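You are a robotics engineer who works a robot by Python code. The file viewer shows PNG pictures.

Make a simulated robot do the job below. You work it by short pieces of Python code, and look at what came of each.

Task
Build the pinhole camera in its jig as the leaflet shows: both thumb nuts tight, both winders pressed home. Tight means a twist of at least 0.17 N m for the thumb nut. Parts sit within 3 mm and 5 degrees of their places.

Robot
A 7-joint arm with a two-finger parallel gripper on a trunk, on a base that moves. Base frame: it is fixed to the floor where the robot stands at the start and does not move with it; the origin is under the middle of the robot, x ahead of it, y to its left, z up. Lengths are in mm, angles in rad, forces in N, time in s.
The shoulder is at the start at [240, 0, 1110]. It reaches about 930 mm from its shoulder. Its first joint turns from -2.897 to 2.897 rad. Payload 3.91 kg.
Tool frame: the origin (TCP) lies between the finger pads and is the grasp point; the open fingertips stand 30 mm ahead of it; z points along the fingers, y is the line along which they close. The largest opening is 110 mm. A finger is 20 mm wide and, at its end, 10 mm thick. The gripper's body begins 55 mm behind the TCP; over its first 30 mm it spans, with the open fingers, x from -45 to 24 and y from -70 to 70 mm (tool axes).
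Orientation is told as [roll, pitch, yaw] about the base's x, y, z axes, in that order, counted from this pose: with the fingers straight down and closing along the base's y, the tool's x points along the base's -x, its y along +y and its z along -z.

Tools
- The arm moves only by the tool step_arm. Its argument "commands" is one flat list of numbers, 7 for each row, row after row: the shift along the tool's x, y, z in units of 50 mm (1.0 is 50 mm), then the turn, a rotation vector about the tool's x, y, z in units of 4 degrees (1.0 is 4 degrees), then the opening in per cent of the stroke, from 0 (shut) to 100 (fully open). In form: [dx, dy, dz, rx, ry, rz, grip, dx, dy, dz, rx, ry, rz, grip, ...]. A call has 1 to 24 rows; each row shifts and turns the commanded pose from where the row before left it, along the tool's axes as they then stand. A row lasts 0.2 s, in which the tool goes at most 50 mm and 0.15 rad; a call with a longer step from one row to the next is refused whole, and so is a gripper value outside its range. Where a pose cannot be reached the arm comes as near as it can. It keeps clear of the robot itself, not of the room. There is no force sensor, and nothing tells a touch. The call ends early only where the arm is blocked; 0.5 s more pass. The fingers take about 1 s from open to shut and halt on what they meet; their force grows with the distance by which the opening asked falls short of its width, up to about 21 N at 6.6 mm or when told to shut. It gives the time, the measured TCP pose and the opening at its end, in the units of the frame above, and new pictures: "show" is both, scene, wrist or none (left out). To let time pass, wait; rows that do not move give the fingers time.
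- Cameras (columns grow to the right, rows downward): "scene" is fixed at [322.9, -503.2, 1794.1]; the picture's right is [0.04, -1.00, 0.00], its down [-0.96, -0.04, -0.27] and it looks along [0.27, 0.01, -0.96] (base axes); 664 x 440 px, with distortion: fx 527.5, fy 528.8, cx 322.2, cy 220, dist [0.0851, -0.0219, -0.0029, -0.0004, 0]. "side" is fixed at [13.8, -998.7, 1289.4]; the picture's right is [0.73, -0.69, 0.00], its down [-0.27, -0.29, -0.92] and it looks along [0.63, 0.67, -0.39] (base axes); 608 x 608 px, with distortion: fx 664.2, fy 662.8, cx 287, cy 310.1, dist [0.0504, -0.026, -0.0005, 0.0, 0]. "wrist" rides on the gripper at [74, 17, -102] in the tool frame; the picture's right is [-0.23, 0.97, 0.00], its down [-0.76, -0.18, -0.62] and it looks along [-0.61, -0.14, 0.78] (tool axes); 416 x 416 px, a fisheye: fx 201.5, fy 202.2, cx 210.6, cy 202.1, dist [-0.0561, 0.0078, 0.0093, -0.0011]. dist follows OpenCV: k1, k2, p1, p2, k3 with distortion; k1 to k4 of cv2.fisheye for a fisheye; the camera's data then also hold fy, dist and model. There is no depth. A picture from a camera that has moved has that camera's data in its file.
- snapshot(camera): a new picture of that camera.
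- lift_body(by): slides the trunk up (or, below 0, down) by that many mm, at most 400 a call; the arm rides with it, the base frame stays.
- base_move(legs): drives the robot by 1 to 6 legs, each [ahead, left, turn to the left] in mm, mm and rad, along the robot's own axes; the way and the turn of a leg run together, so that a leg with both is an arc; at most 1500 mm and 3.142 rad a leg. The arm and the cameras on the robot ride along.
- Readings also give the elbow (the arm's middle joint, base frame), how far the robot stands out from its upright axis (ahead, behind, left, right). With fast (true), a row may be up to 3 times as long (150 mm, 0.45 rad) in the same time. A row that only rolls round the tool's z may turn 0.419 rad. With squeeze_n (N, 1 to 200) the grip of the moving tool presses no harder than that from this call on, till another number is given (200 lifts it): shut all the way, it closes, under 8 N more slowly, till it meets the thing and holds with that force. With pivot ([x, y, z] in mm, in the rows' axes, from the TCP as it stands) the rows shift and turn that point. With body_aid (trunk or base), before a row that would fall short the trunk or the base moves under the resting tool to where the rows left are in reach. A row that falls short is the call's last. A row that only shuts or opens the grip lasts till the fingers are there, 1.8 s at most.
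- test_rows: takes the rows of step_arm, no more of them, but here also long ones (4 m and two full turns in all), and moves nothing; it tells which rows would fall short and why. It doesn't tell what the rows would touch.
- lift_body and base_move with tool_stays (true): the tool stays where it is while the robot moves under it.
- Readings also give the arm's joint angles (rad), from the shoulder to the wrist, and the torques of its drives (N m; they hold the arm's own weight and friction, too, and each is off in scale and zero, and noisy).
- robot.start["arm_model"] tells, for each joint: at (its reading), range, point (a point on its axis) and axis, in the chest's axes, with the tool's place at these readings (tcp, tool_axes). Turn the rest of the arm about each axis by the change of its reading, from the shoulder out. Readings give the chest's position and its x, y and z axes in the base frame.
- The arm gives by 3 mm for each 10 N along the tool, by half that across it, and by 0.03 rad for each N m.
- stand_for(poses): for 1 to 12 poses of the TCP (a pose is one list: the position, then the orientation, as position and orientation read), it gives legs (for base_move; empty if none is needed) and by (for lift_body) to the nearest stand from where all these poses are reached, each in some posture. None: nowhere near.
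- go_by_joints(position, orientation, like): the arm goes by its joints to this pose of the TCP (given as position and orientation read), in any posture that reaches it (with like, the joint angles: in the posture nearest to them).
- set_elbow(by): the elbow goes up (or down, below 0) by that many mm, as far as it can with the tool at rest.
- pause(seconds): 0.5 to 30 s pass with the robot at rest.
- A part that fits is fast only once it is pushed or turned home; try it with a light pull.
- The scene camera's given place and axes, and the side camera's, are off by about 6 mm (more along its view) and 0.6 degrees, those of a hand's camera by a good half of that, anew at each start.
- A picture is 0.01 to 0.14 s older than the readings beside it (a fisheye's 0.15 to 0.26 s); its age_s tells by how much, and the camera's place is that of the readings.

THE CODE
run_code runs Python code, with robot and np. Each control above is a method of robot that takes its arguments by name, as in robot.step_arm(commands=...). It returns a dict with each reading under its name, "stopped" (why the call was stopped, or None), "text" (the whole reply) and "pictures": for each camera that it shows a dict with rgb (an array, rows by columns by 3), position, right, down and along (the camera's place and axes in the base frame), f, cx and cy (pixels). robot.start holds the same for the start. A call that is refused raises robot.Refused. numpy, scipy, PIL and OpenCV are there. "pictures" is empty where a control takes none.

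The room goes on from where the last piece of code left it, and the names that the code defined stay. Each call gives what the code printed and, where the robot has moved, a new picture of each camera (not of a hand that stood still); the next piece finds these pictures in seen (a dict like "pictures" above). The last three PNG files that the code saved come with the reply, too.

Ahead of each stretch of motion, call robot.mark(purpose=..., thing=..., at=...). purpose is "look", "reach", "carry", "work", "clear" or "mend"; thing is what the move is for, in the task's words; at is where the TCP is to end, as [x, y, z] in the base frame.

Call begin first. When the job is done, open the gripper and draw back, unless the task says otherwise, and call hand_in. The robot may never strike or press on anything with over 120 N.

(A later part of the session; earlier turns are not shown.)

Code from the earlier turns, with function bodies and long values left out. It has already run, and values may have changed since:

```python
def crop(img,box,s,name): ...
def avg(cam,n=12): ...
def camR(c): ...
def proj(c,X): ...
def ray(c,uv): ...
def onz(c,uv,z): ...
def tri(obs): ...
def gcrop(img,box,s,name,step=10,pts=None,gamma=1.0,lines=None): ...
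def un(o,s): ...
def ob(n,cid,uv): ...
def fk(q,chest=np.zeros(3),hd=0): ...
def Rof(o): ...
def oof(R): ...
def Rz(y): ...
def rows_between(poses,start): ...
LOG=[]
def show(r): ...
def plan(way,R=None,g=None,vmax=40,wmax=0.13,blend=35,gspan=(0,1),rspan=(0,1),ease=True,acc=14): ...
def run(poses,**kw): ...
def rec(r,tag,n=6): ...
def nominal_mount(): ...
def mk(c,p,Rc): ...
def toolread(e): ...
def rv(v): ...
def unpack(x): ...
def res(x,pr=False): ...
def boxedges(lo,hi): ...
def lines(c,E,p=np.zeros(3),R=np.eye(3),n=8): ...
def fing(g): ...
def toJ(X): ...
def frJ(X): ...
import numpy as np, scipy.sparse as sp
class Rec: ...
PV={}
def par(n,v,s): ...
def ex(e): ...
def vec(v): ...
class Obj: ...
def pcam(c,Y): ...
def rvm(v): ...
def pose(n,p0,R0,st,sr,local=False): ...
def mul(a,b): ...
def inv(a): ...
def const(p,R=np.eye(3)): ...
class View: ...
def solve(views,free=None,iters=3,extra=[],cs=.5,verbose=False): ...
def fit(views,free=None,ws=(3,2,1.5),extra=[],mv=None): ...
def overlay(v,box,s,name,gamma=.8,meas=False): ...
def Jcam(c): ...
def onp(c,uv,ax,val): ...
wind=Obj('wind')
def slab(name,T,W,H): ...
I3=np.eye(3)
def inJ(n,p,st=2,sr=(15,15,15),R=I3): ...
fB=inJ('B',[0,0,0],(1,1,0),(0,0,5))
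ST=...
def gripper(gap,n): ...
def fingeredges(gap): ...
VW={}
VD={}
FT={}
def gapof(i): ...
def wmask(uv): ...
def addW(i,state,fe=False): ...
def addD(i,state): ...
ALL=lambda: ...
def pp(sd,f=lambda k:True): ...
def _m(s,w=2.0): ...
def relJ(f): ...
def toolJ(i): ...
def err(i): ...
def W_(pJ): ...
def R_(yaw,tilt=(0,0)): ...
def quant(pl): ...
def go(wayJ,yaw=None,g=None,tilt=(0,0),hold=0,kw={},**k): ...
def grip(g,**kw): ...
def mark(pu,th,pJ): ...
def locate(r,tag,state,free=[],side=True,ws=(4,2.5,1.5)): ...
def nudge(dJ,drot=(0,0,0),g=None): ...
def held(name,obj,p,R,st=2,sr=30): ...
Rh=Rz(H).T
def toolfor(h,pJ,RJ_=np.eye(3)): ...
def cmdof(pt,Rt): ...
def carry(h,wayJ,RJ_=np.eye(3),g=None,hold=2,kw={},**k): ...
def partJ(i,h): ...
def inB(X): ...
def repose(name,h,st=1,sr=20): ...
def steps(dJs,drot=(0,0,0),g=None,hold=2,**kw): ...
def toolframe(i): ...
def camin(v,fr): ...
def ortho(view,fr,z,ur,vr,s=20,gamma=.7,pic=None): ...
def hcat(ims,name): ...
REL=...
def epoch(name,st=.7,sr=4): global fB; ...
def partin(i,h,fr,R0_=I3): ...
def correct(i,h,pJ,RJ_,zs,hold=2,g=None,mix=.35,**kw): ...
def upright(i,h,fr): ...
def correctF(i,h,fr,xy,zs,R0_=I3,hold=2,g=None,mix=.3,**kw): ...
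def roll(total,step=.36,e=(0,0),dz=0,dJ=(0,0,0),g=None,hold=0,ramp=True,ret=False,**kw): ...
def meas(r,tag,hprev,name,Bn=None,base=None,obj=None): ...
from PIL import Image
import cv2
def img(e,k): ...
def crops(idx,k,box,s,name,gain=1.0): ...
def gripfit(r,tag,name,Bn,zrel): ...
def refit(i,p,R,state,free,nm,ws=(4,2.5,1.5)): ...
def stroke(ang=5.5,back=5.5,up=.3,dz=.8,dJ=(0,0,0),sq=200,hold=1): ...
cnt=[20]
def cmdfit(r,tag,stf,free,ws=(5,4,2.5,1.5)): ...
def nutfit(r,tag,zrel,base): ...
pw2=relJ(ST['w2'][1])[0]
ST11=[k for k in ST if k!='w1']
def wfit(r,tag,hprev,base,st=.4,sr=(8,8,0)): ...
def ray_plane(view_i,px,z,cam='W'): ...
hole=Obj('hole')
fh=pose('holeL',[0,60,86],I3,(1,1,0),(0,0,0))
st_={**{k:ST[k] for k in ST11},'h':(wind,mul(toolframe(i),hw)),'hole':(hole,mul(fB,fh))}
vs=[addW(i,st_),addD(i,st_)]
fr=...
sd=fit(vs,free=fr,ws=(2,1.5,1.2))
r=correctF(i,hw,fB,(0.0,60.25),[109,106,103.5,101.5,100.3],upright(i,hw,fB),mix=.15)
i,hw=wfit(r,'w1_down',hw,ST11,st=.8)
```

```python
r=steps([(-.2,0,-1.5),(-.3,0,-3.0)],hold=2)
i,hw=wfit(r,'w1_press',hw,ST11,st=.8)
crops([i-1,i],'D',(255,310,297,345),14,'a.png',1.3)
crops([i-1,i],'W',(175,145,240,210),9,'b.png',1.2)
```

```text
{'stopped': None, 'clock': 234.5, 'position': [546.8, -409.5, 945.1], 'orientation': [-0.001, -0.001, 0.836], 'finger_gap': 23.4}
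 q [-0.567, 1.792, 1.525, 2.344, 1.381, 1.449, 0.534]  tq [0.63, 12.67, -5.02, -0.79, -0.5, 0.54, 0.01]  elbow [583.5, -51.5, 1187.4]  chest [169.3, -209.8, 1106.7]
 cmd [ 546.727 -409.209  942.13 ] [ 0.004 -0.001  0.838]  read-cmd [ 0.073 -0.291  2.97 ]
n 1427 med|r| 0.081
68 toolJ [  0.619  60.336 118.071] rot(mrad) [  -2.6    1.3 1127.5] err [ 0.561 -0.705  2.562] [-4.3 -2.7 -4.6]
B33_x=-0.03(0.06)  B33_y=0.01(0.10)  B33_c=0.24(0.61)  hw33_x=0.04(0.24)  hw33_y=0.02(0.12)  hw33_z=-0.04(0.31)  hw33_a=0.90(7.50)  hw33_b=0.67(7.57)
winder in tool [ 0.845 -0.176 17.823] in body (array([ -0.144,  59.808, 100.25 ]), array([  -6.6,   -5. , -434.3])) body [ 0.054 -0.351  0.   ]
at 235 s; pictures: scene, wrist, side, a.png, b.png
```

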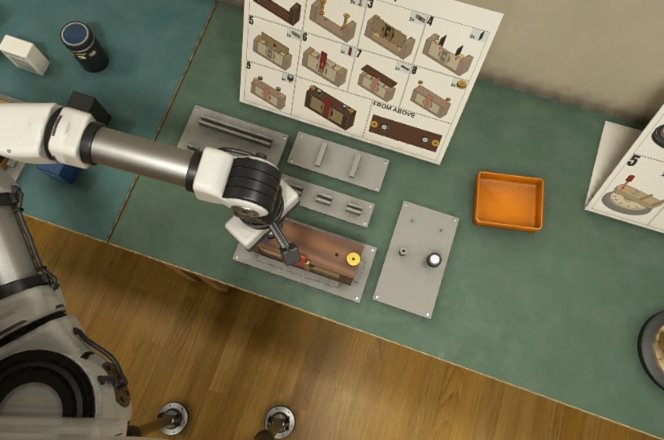

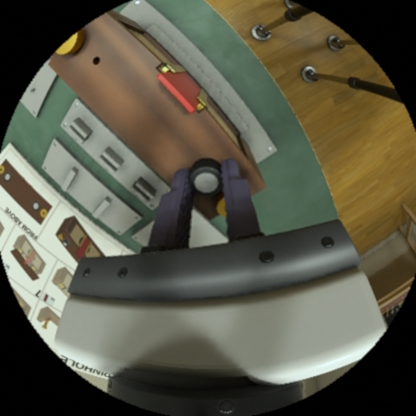

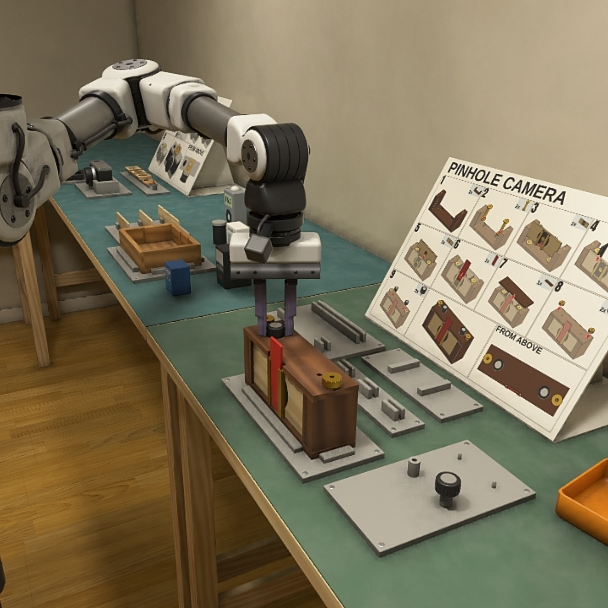

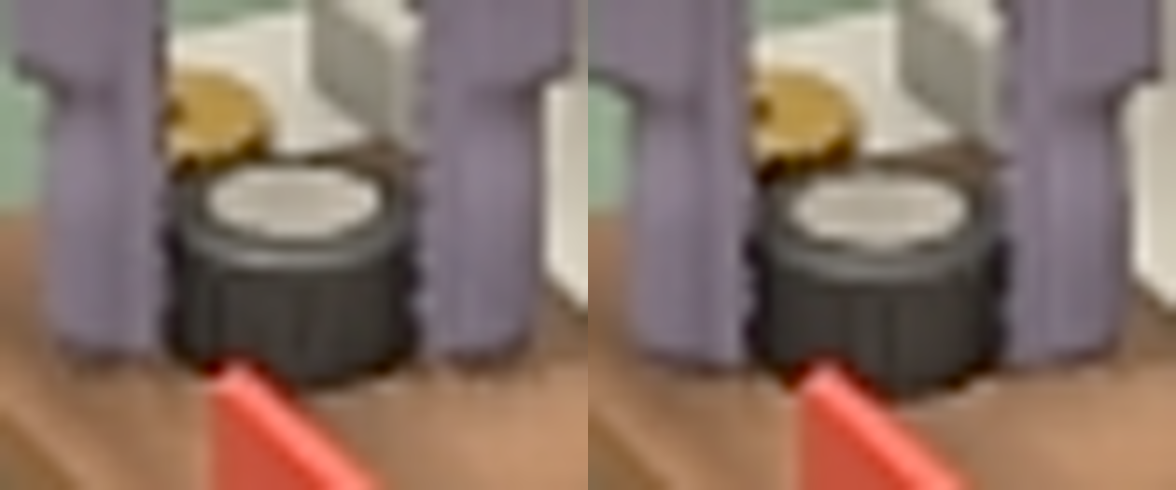

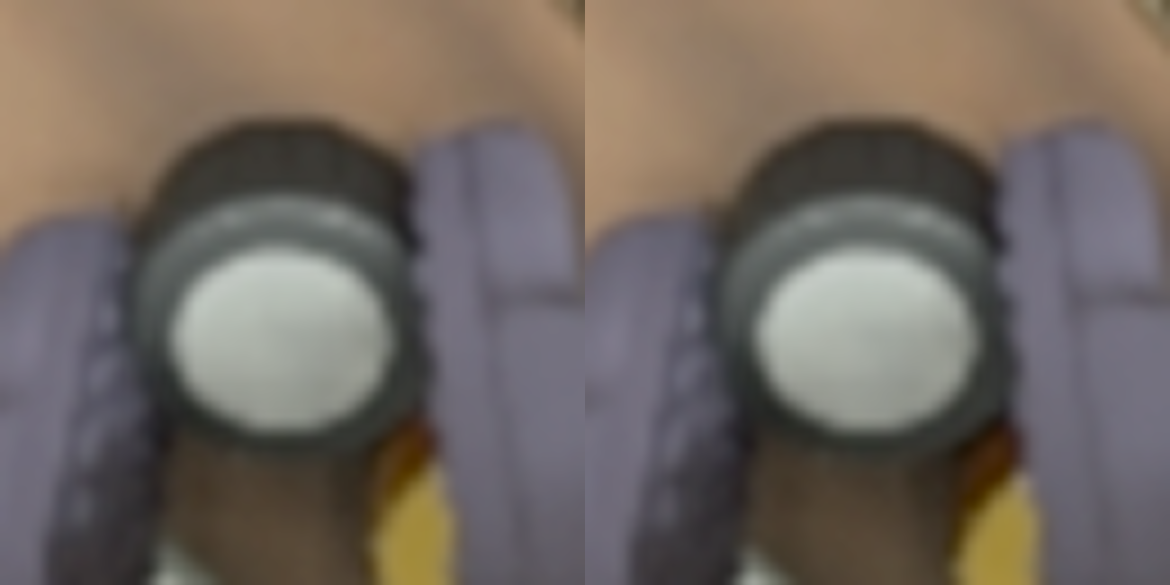

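```python
r=steps([(0,.1,-2),(0,.2,-4.0)],hold=2)
i,hw=wfit(r,'w1_press2',hw,ST11,st=1.0)
crops([i-1,i],'D',(255,310,297,345),14,'a.png',1.3)
crops([i-1,i],'W',(175,145,240,210),9,'b.png',1.2)
```

```text
{'stopped': None, 'clock': 235.4, 'position': [546.8, -409.5, 945.0], 'orientation': [-0.001, 0.001, 0.836], 'finger_gap': 23.4}
 q [-0.567, 1.791, 1.527, 2.342, 1.381, 1.447, 0.538]  tq [1.16, 11.35, -2.01, -0.67, -0.25, 0.37, -0.02]  elbow [584.8, -53.6, 1184.4]  chest [169.0, -209.7, 1106.3]
 cmd [ 546.782 -409.01   938.131] [ 0.004 -0.001  0.838]  read-cmd [ 0.018 -0.49   6.869]
n 1422 med|r| 0.079
69 toolJ [  0.618  60.389 117.978] rot(mrad) [  -3.     2.3 1127.3] err [ 0.52  -0.853  6.469] [-5.3 -2.3 -4.8]
B34_x=0.00(0.06)  B34_y=0.00(0.10)  B34_c=-0.00(0.61)  hw34_x=0.02(0.25)  hw34_y=-0.00(0.12)  hw34_z=-0.04(0.32)  hw34_a=1.16(7.44)  hw34_b=0.57(7.56)
winder in tool [ 0.868 -0.176 17.788] in body (array([ -0.158,  59.819, 100.193]), array([  -8.4,   -6.1, -434.5])) body [ 0.055 -0.347  0.   ]
at 235 s; pictures: scene, wrist, side, a.png, b.png
```

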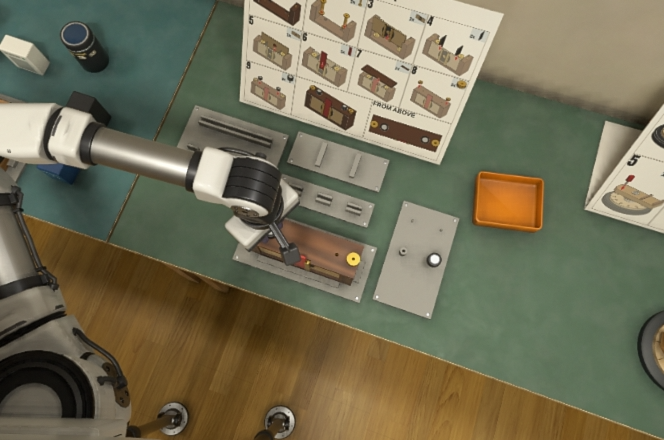

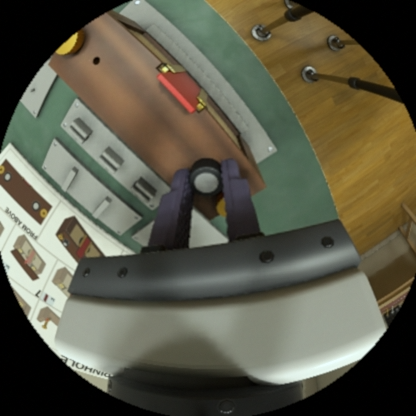

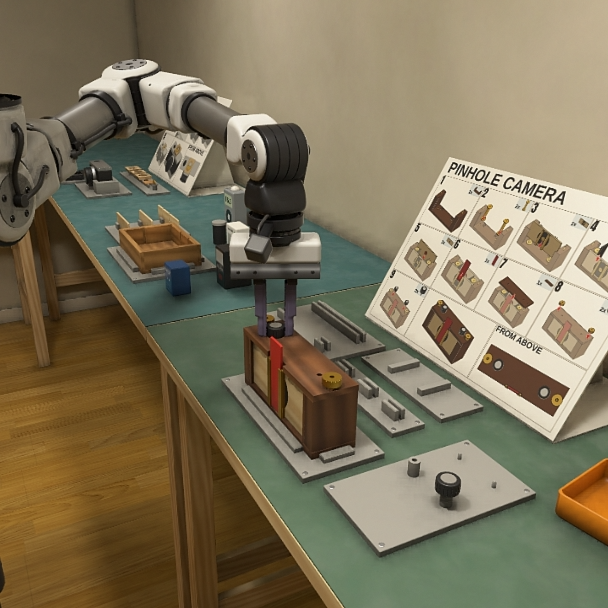

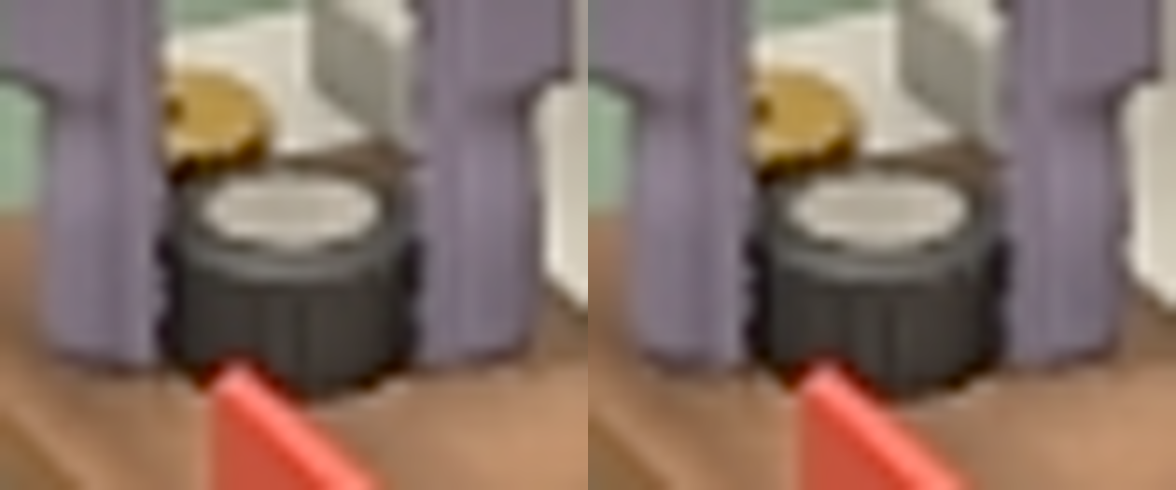

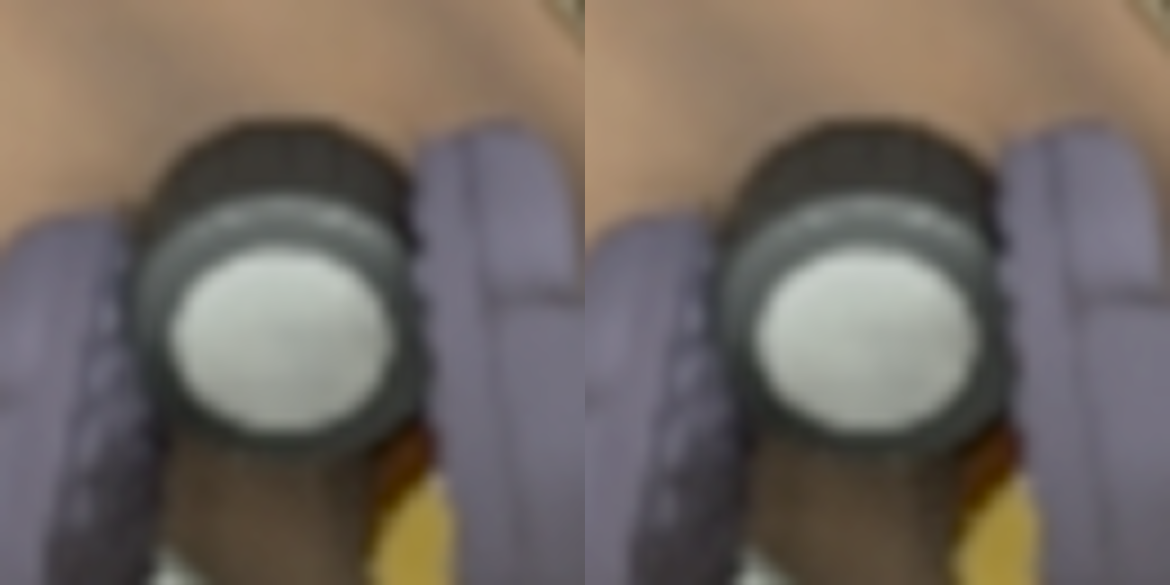

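```python
r=steps([(0,0,3.5),(0,0,6.5),(0,0,8.2)],hold=2)
i,hw=wfit(r,'w1_pull',hw,ST11,st=.5)
crops([i-1,i],'D',(238,305,297,350),10,'a.png',1.3)
crops([i-1,i],'D',(225,365,285,420),10,'b.png',1.3)
d_=np.abs(np.asarray(img(LOG[i],'D'),float)-np.asarray(img(LOG[i-1],'D'),float)).sum(2)[290:470,215:385]
Image.fromarray(cv2.resize(np.clip(d_*4,0,255).astype(np.uint8),None,fx=5,fy=5,interpolation=cv2.INTER_NEAREST)).save('c.png')
```

```text
{'stopped': None, 'clock': 236.5, 'position': [548.0, -409.9, 944.9], 'orientation': [0.003, 0.0, 0.836], 'finger_gap': 23.4}
 q [-0.569, 1.794, 1.522, 2.342, 1.374, 1.45, 0.536]  tq [0.98, 14.83, -9.3, -2.22, -0.08, 0.54, 0.01]  elbow [587.9, -49.1, 1186.1]  chest [170.0, -210.6, 1105.7]
 cmd [ 546.788 -409.027  946.331] [ 0.004 -0.001  0.838]  read-cmd [ 1.212 -0.873 -1.431]
n 1399 med|r| 0.102
70 toolJ [  0.567  61.042 118.156] rot(mrad) [   0.6    1.  1129.1] err [ 0.655 -0.197 -1.553] [-1.9 -0.5 -3. ]
B35_x=0.12(0.06)  B35_y=1.05(0.11)  B35_c=2.47(0.63)  hw35_x=0.10(0.21)  hw35_y=0.04(0.11)  hw35_z=-0.23(0.27)  hw35_a=1.58(7.45)  hw35_b=0.80(7.56)
winder in tool [ 0.968 -0.137 17.562] in body (array([ -0.299,  59.393, 100.594]), array([  -7.5,   -4.2, -435.1])) body [0.172 0.704 0.   ]
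at 237 s; pictures: scene, wrist, side, a.png, b.png, c.png
```

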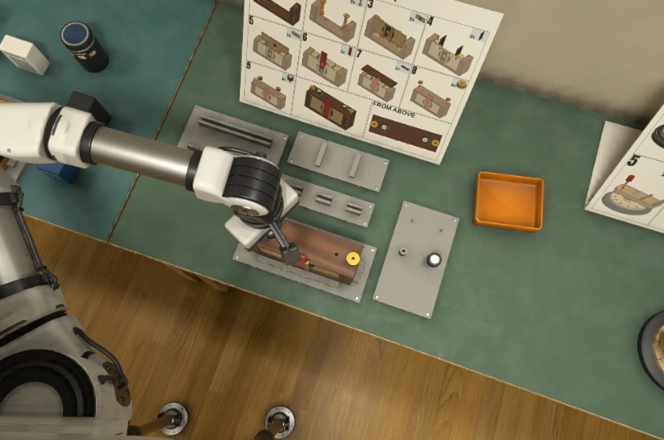

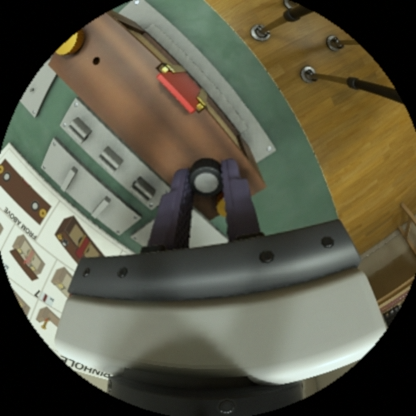

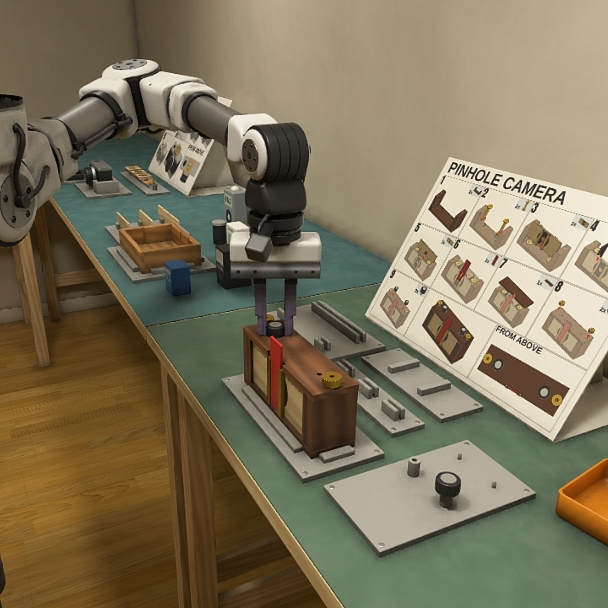

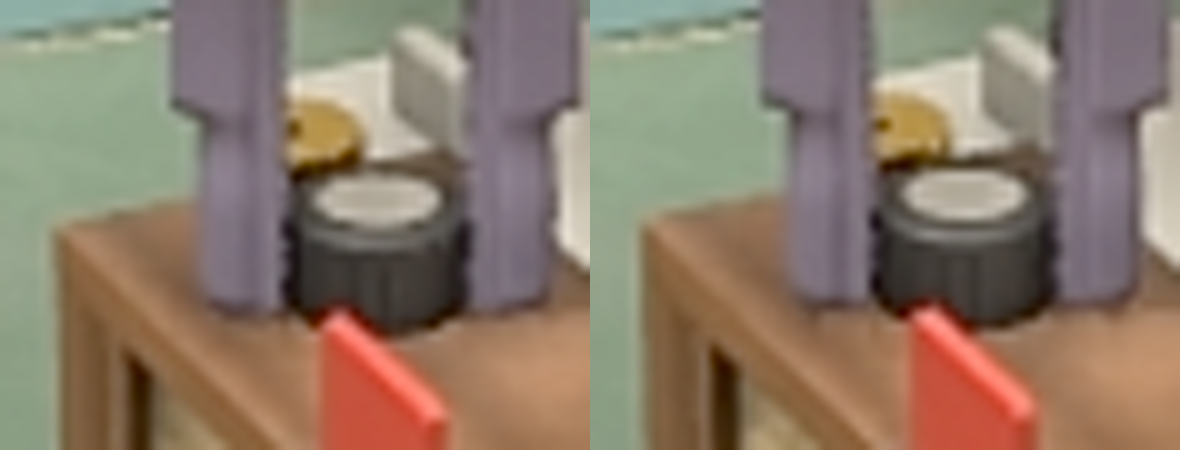

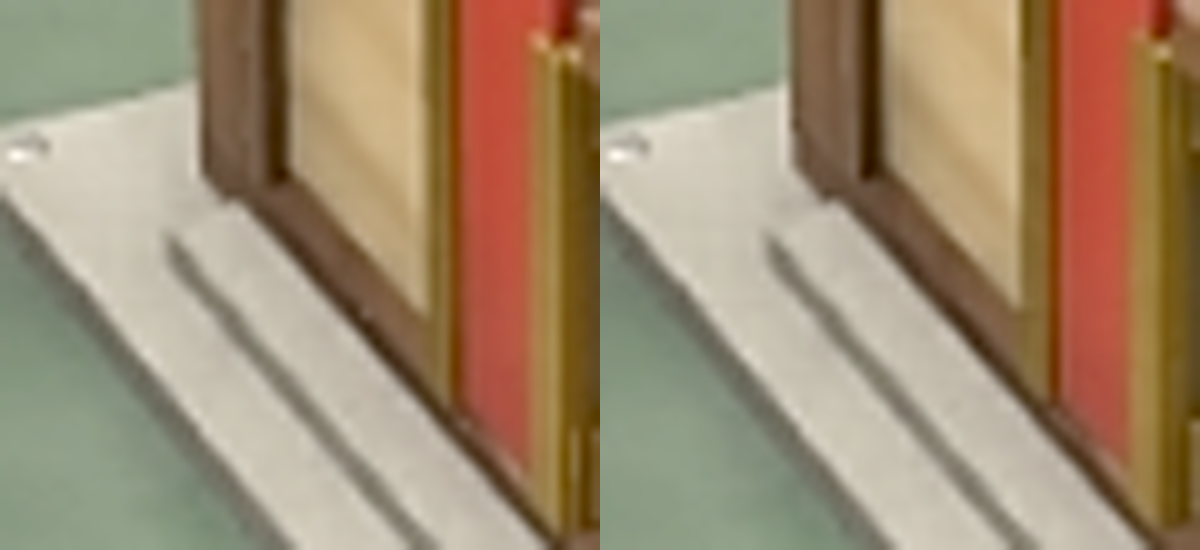

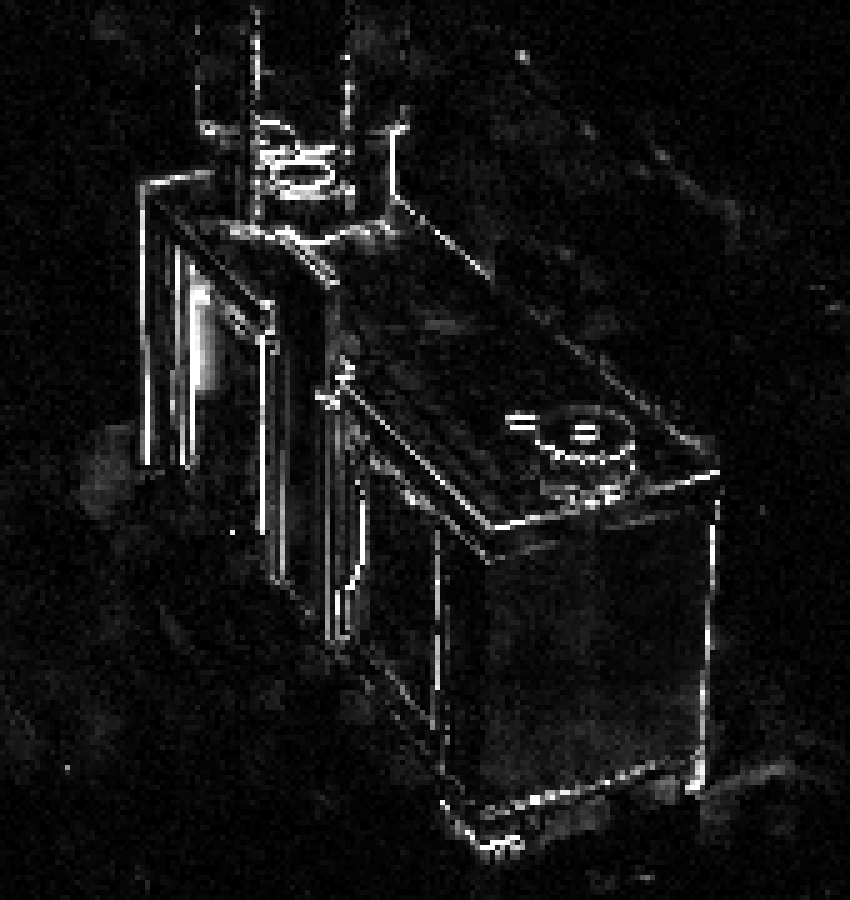

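```python
REL['w1']=(wind,pose('w1fin',[-0.1,59.9,100.2],I3,.5,(5,5,0)))
ST['w1']=(wind,mul(fB,REL['w1'][1]))
mark('clear','winder',(0,60,146))
a_=nudge((-.1,-.3,-1.8))
r=run([a_,(a_[0],a_[1],36)])
tgt=(pw2[0],pw2[1],51.6)
mark('reach','winder',tgt)
r=go([(0,60.3,152),(pw2[0],pw2[1],146),tgt],hold=2,blend=32,acc=13)
epoch('B36',.8,3); cnt[0]=36
i=cmdfit(r,'w2_at',ST,['B36','w1fin'])
p_,R__=mul(inv(FT[i]),ST['w2'][1])(PV); print('w2 in tool',p_,'body',relJ(fB)[0],'w1',REL['w1'][1](PV)[0])
overlay(VW[i],(120,90,290,240),5,'a.png'); overlay(VD[i],(225,290,375,460),5,'b.png')
```

```text
{'stopped': None, 'clock': 237.2, 'position': [548.0, -409.8, 945.1], 'orientation': [0.003, 0.0, 0.836], 'finger_gap': 39.6}
 q [-0.569, 1.794, 1.524, 2.342, 1.374, 1.45, 0.536]  tq [1.43, 14.34, -8.09, -2.23, -0.06, 0.16, 0.03]  elbow [587.9, -49.1, 1186.1]  chest [169.8, -210.4, 1105.9]
 cmd [ 546.604 -409.281  944.53 ] [ 0.004 -0.001  0.838]  read-cmd [ 1.396 -0.519  0.57 ]
{'stopped': None, 'clock': 240.3, 'position': [519.2, -699.3, 876.4], 'orientation': [0.003, 0.0, 0.836], 'finger_gap': 39.6}
 q [0.312, 1.698, 1.756, 1.604, 1.443, 1.386, 0.414]  tq [0.66, 19.83, -10.12, -1.19, 0.04, 0.04, -0.05]  elbow [600.6, -353.0, 1145.9]  chest [169.8, -210.4, 1105.8]
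 cmd [ 520.536 -701.958  877.447] [ 0.004 -0.001  0.838]  read-cmd [-1.336  2.658 -1.047]
n 999 med|r| 0.094
71 toolJ [  58.845 -225.113   51.177] rot(mrad) [   4.6   -1.7 1130.4] err [-0.273  2.105 -0.218] [ 2.8  0.6 -1.7]
w1fin_x=-0.03(0.25)  w1fin_y=0.01(0.42)  w1fin_z=0.02(0.28)  w1fin_a=-0.43(4.96)  w1fin_b=0.12(4.93)  B36_x=-0.31(0.06)  B36_y=-0.07(0.12)  B36_c=0.30(0.75)
w2 in tool [ 1.781 -2.028 17.544] body [-0.138  0.636  0.   ] w1 [ -0.126  59.914 100.217]
at 240 s; pictures: scene, wrist, side, a.png, b.png
```

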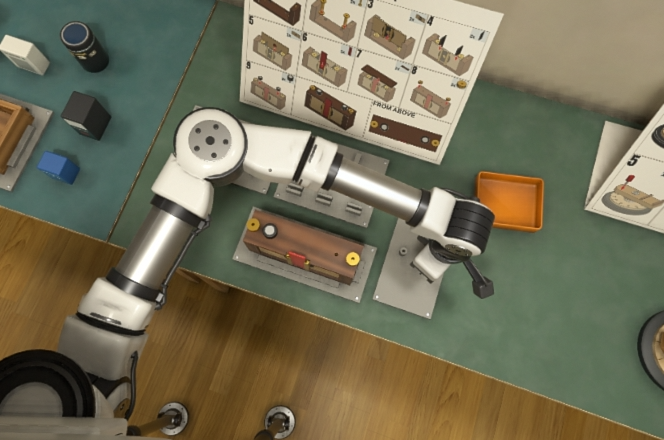

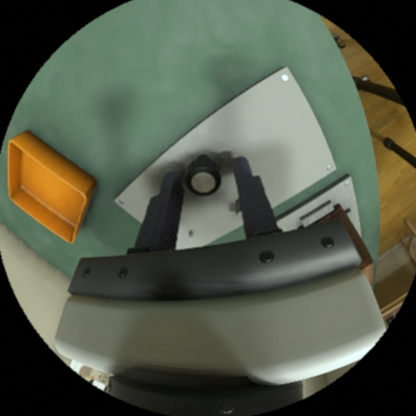

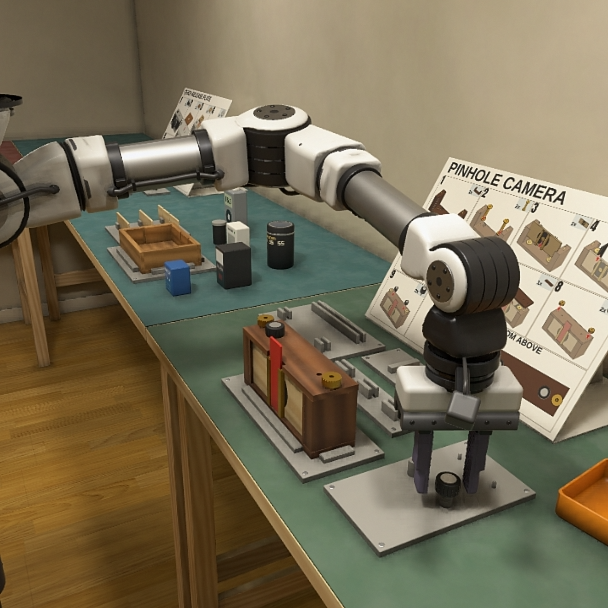

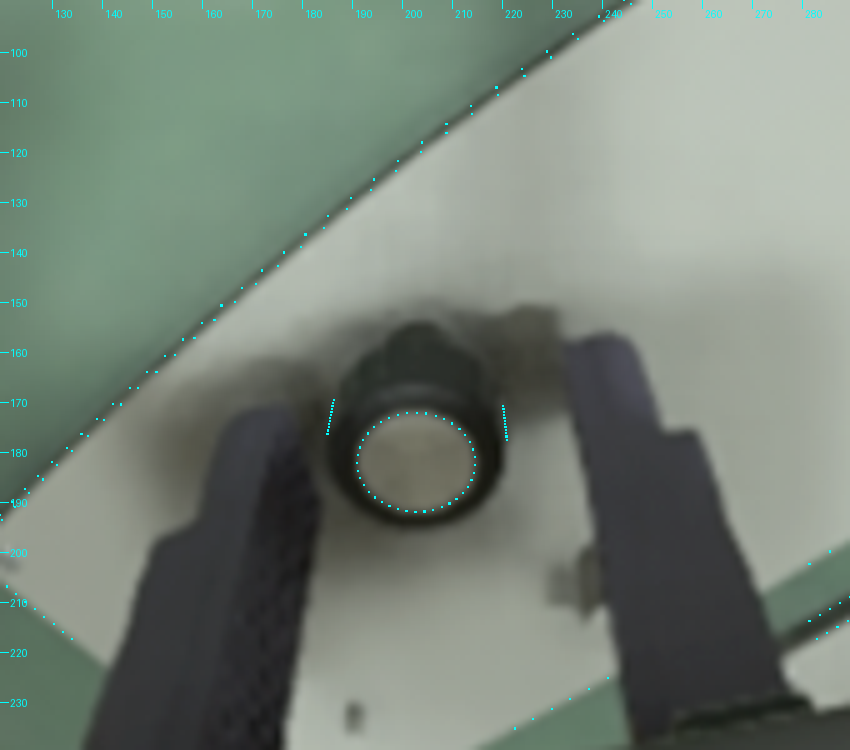

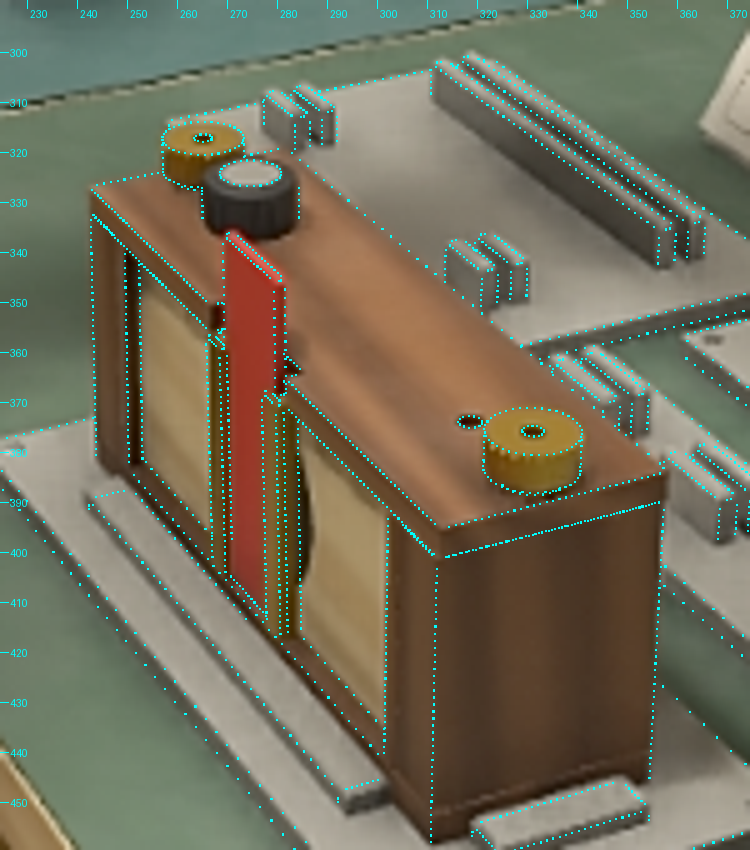

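```python
d=(pw2-toolJ(i)[0])*[1,1,0]; print(d)
a_=nudge(d*.9+[0,0,.5])
r=run([a_,(a_[0],a_[1],0)],squeeze_n=200)
ph=inB([0,-59.7,0]); tgt=(ph[0]-.3,ph[1],141)
mark('carry','winder',(ph[0],ph[1],120))
ST12=[k for k in ST if k!='w2']
if 19<r['finger_gap']<27:
    r=go([(pw2[0]+.8,pw2[1]-2,160),(tgt[0],tgt[1],160),tgt],hold=2,blend=45,acc=12)
    hw=pose('hw0b',[0.4,0,18.1],Rh,1,(10,10,0))
    i,hw=wfit(r,'w2_over',hw,ST12,st=1.)
    overlay(VW[i],(165,125,250,210),9,'a.png'); overlay(VD[i],(290,330,350,395),12,'b.png')
```

```text
[ 1.016 -2.414 -0.   ]
{'stopped': None, 'clock': 241.2, 'position': [519.8, -701.6, 877.6], 'orientation': [0.003, 0.0, 0.836], 'finger_gap': 23.6}
 q [0.318, 1.698, 1.754, 1.593, 1.442, 1.388, 0.415]  tq [0.98, 20.06, -10.27, -1.46, 0.0, 0.1, -0.01]  elbow [598.3, -353.7, 1146.8]  chest [169.8, -210.4, 1105.8]
 cmd [ 520.783 -704.303  877.942] [ 0.004 -0.001  0.838]  read-cmd [-0.983  2.703 -0.342]
{'stopped': None, 'clock': 243.7, 'position': [512.2, -521.9, 966.7], 'orientation': [0.003, 0.0, 0.836], 'finger_gap': 23.6}
 q [-0.197, 1.852, 1.529, 2.162, 1.309, 1.45, 0.351]  tq [0.88, 14.0, -8.9, -2.23, 0.03, 0.01, 0.01]  elbow [616.6, -176.0, 1205.7]  chest [169.8, -210.3, 1105.8]
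 cmd [ 511.341 -523.324  967.216] [ 0.004 -0.001  0.838]  read-cmd [ 0.859  1.424 -0.516]
n 1420 med|r| 0.079
72 toolJ [ -0.909 -57.294 140.875] rot(mrad) [   2.7   -0.1 1130.1] err [0.417 1.222 0.079] [ 0.3  0.3 -2. ]
B37_x=-0.08(0.06)  B37_y=-0.05(0.10)  B37_c=-0.49(0.65)  hw37_x=-0.41(0.27)  hw37_y=-0.03(0.12)  hw37_z=-0.47(0.36)  hw37_a=1.66(7.55)  hw37_b=-0.71(7.61)
winder in tool [-0.013 -0.031 17.626] in body (array([ -0.314, -57.862, 123.25 ]), array([   1. ,    0.9, -434. ])) body [-0.215  0.585  0.   ]
at 244 s; pictures: scene, wrist, side, a.png, b.png
```

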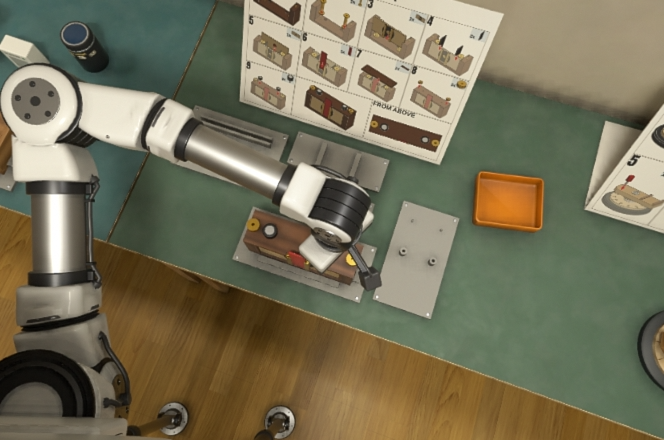

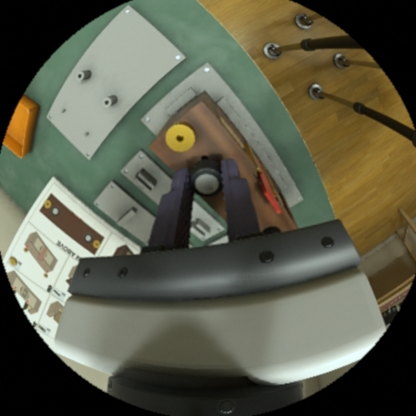

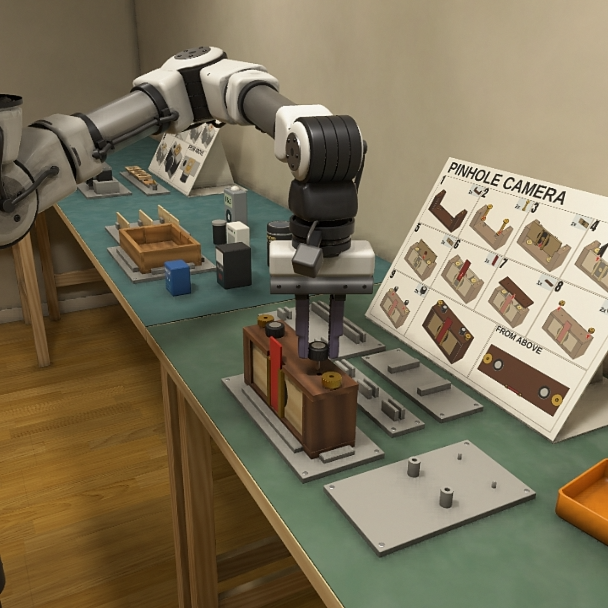

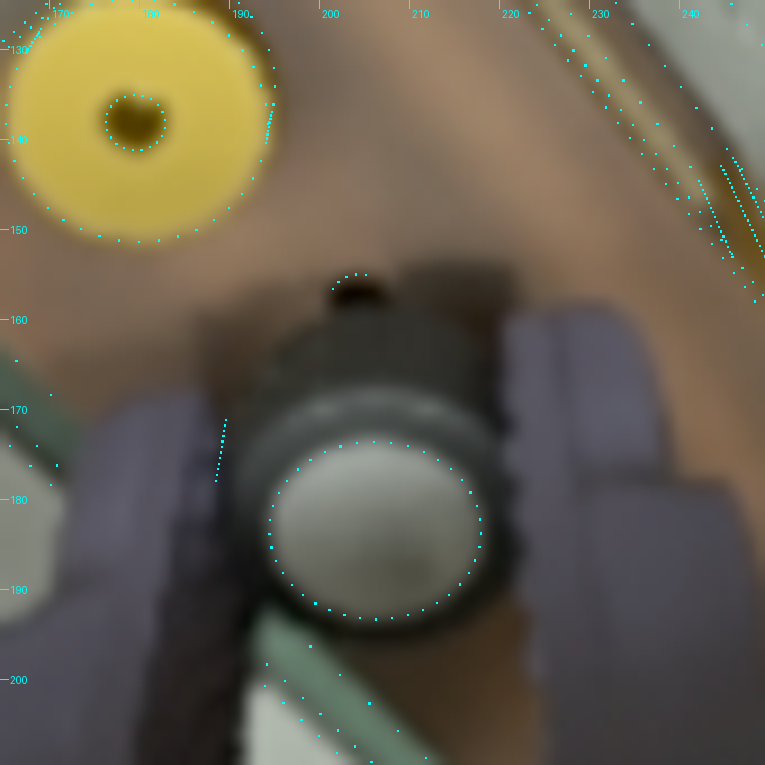

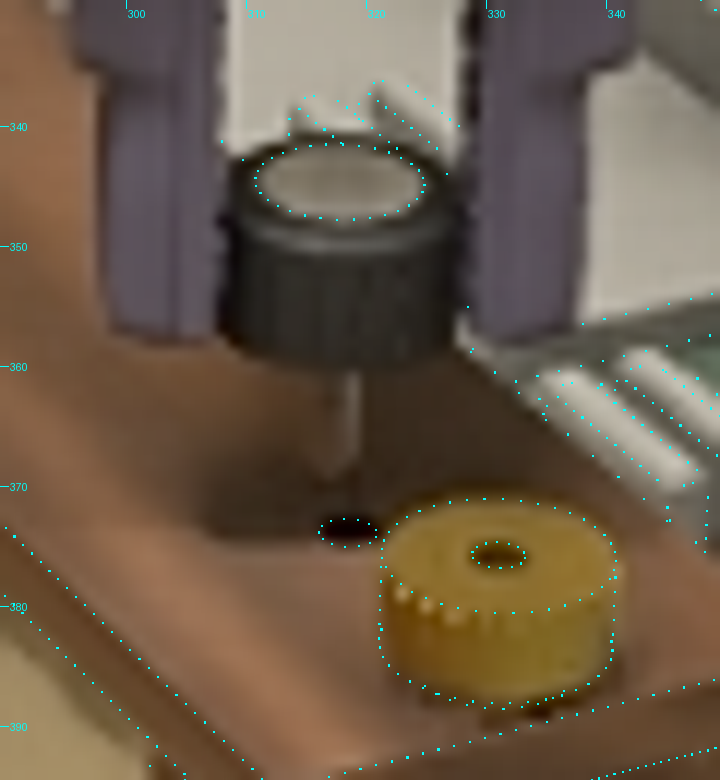

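```python
r=correctF(i,hw,fB,(-0.05,-60.05),[120,116.8,113.5],upright(i,hw,fB),mix=.2)
i,hw=wfit(r,'w2_in',hw,ST12)
overlay(VW[i],(165,125,250,210),9,'a.png'); overlay(VD[i],(290,335,350,395),12,'b.png')
```

```text
{'stopped': None, 'clock': 244.8, 'position': [511.6, -525.3, 956.3], 'orientation': [0.003, 0.001, 0.836], 'finger_gap': 23.6}
 q [-0.183, 1.841, 1.553, 2.161, 1.332, 1.436, 0.342]  tq [1.29, 15.19, -9.42, -1.96, 0.03, 0.15, 0.0]  elbow [617.0, -183.4, 1202.8]  chest [169.8, -210.4, 1105.8]
 cmd [ 511.018 -525.104  957.418] [ 0.003 -0.     0.838]  read-cmd [ 0.582 -0.196 -1.118]
n 1378 med|r| 0.075
73 toolJ [ -0.445 -60.503 130.32 ] rot(mrad) [   2.4    0.8 1130.5] err [ 0.248 -0.182 -0.685] [ 0.7  0.8 -1.2]
B38_x=-0.02(0.06)  B38_y=-0.03(0.10)  B38_c=-0.19(0.66)  hw38_x=-0.02(0.20)  hw38_y=0.03(0.11)  hw38_z=0.05(0.25)  hw38_a=0.58(7.68)  hw38_b=0.46(7.56)
winder in tool [-0.037 -0.001 17.677] in body (array([  0.181, -61.022, 112.643]), array([  -0.5,    0.2, -433.4])) body [-0.231  0.558  0.   ]
at 245 s; pictures: scene, wrist, side, a.png, b.png
```

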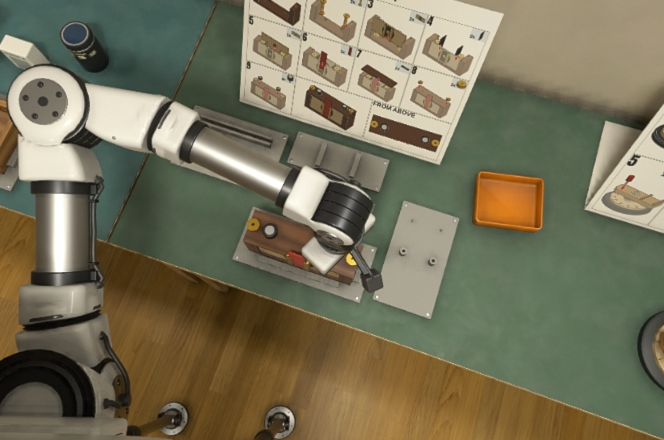

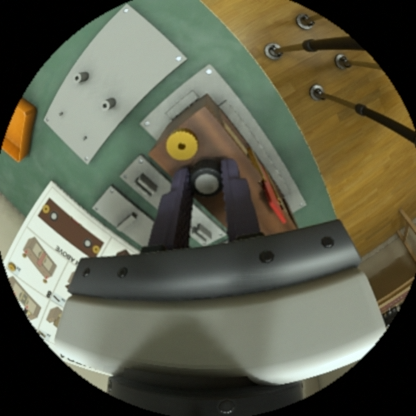

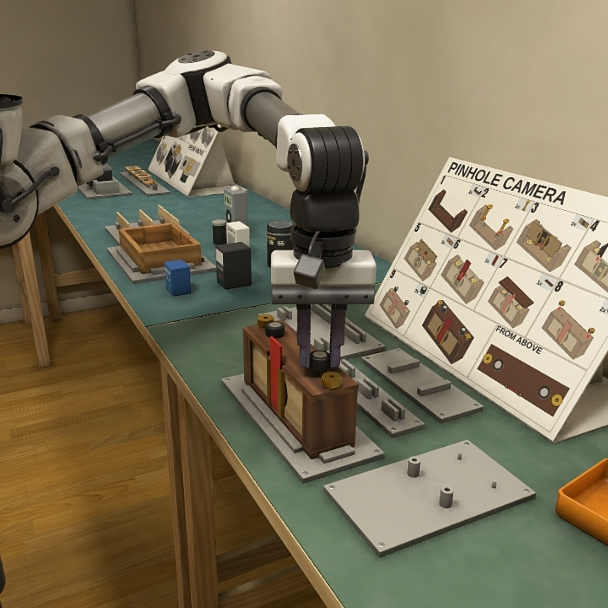

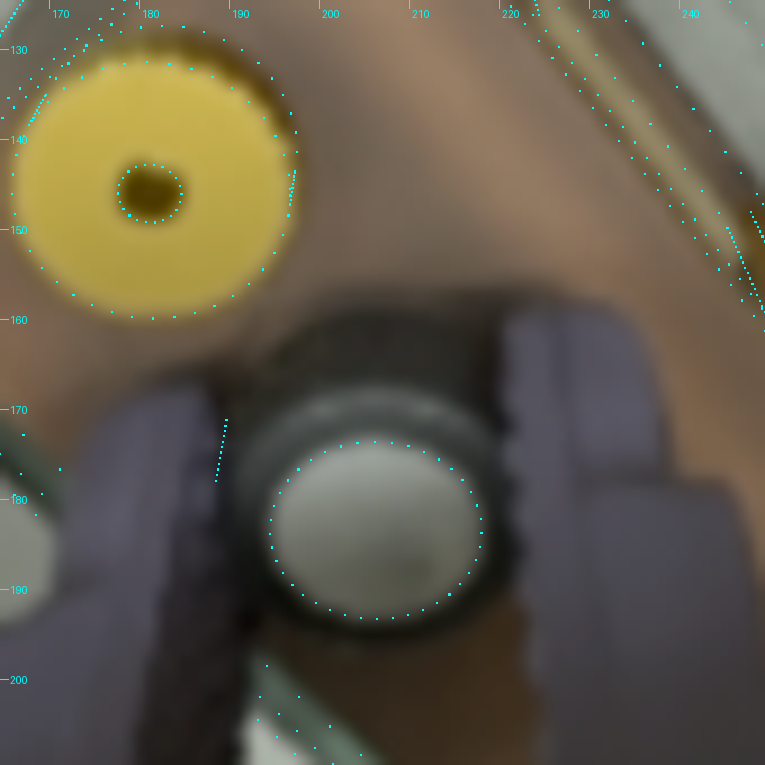

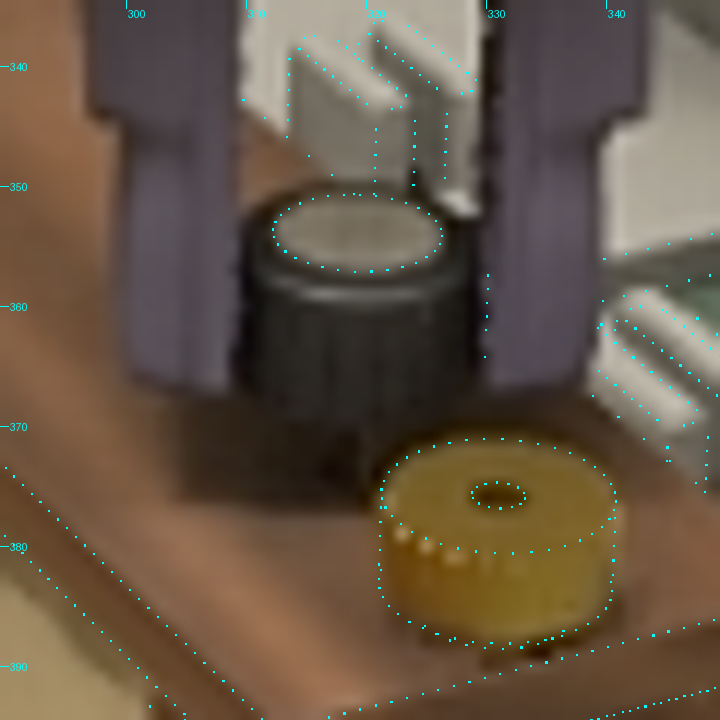

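```python
mark('work','winder',(0,-59.5,118))
r=correctF(i,hw,fB,(-0.05,-60.2),[109.5,106.5,104,101.8,100,98.5],upright(i,hw,fB),mix=.1)
i,hw=wfit(r,'w2_down',hw,ST12,st=.8)
overlay(VW[i],(165,125,250,210),9,'a.png'); overlay(VD[i],(290,335,350,395),12,'b.png')
```

```text
{'stopped': None, 'clock': 246.5, 'position': [511.7, -524.8, 945.1], 'orientation': [-0.003, 0.002, 0.837], 'finger_gap': 23.6}
 q [-0.183, 1.829, 1.58, 2.171, 1.365, 1.415, 0.333]  tq [0.82, 14.06, -7.15, -1.37, -0.12, 0.39, -0.06]  elbow [617.7, -182.2, 1198.2]  chest [169.6, -210.3, 1105.9]
 cmd [ 511.049 -524.195  943.178] [ 0.003 -0.001  0.838]  read-cmd [ 0.651 -0.605  1.922]
n 1369 med|r| 0.081
74 toolJ [ -0.625 -59.951 118.488] rot(mrad) [  -6.1    1.5 1130.5] err [ 0.196 -0.487  1.724] [-5.9 -4.7 -1.1]
B39_x=-0.01(0.06)  B39_y=-0.02(0.10)  B39_c=-0.42(0.66)  hw39_x=-0.12(0.26)  hw39_y=-0.04(0.12)  hw39_z=0.22(0.32)  hw39_a=0.73(7.67)  hw39_b=0.65(7.52)
winder in tool [-0.157 -0.045 17.897] in body (array([  0.251, -60.439, 100.591]), array([  -3.8,   -8.5, -432.9])) body [-0.238  0.541  0.   ]
at 247 s; pictures: scene, wrist, side, a.png, b.png
```

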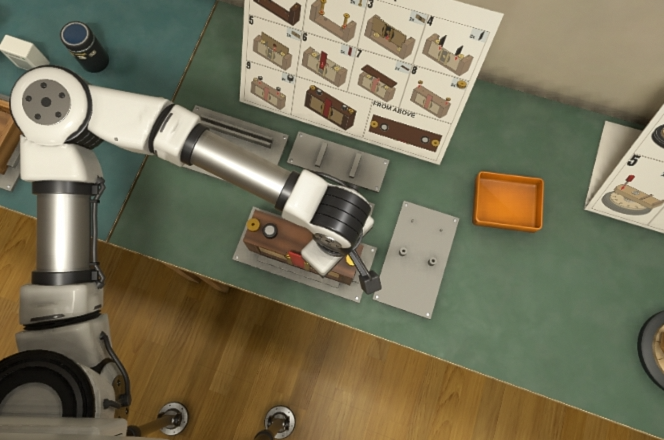

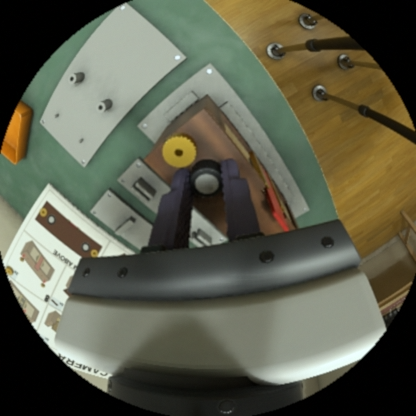

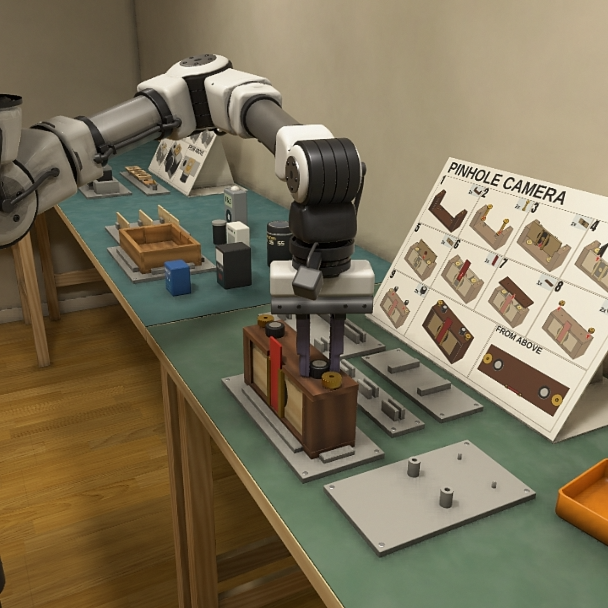

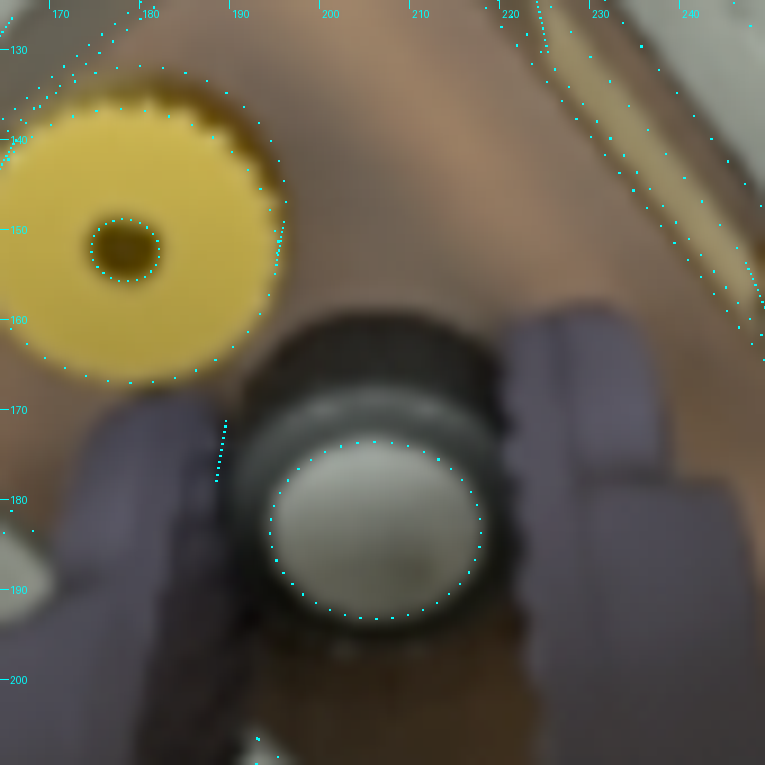

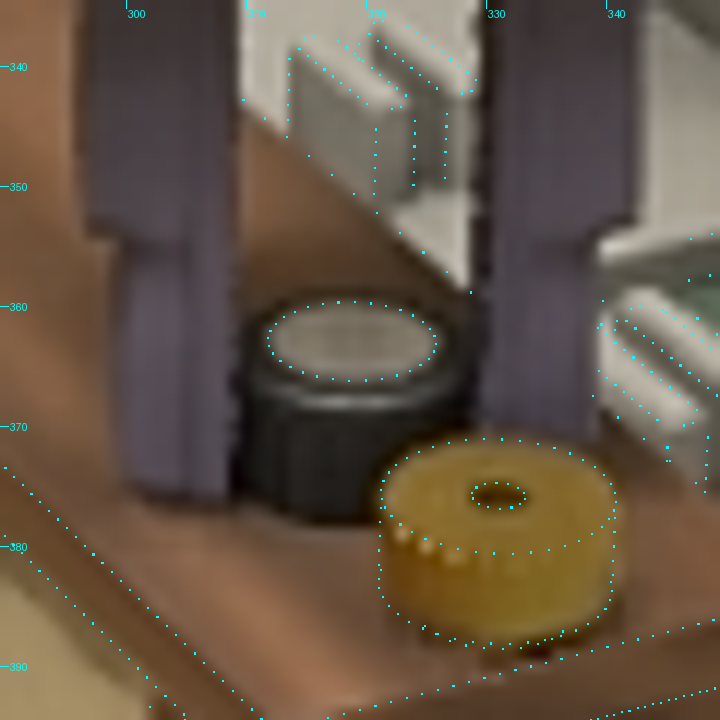

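```python
r=steps([(0,0,-2.5),(0,0,-5.2)],hold=2)
i,hw=wfit(r,'w2_press',hw,ST12,st=.8)
crops([i-1,i],'D',(295,350,345,392),12,'a.png',1.3)
```

```text
{'stopped': None, 'clock': 247.4, 'position': [511.7, -524.8, 945.0], 'orientation': [-0.003, 0.002, 0.837], 'finger_gap': 23.6}
 q [-0.183, 1.827, 1.581, 2.169, 1.367, 1.415, 0.333]  tq [1.22, 11.8, -2.62, -1.41, -0.12, 0.2, -0.01]  elbow [617.7, -182.2, 1198.2]  chest [169.6, -209.1, 1105.2]
 cmd [ 511.045 -524.185  937.978] [ 0.003 -0.001  0.838]  read-cmd [ 0.655 -0.615  7.022]
n 1362 med|r| 0.081
75 toolJ [ -0.652 -59.926 118.266] rot(mrad) [  -6.8    1.5 1130.4] err [ 0.182 -0.465  6.702] [-6.3 -5.1 -1.2]
B40_x=-0.03(0.06)  B40_y=-0.02(0.10)  B40_c=-0.13(0.66)  hw40_x=0.04(0.26)  hw40_y=0.09(0.12)  hw40_z=-0.15(0.32)  hw40_a=-0.48(7.63)  hw40_b=0.53(7.52)
winder in tool [-0.116  0.048 17.748] in body (array([  0.173, -60.395, 100.518]), array([  -4.4,   -8.6, -432.9])) body [-0.272  0.519  0.   ]
at 247 s; pictures: scene, wrist, side, a.png
```

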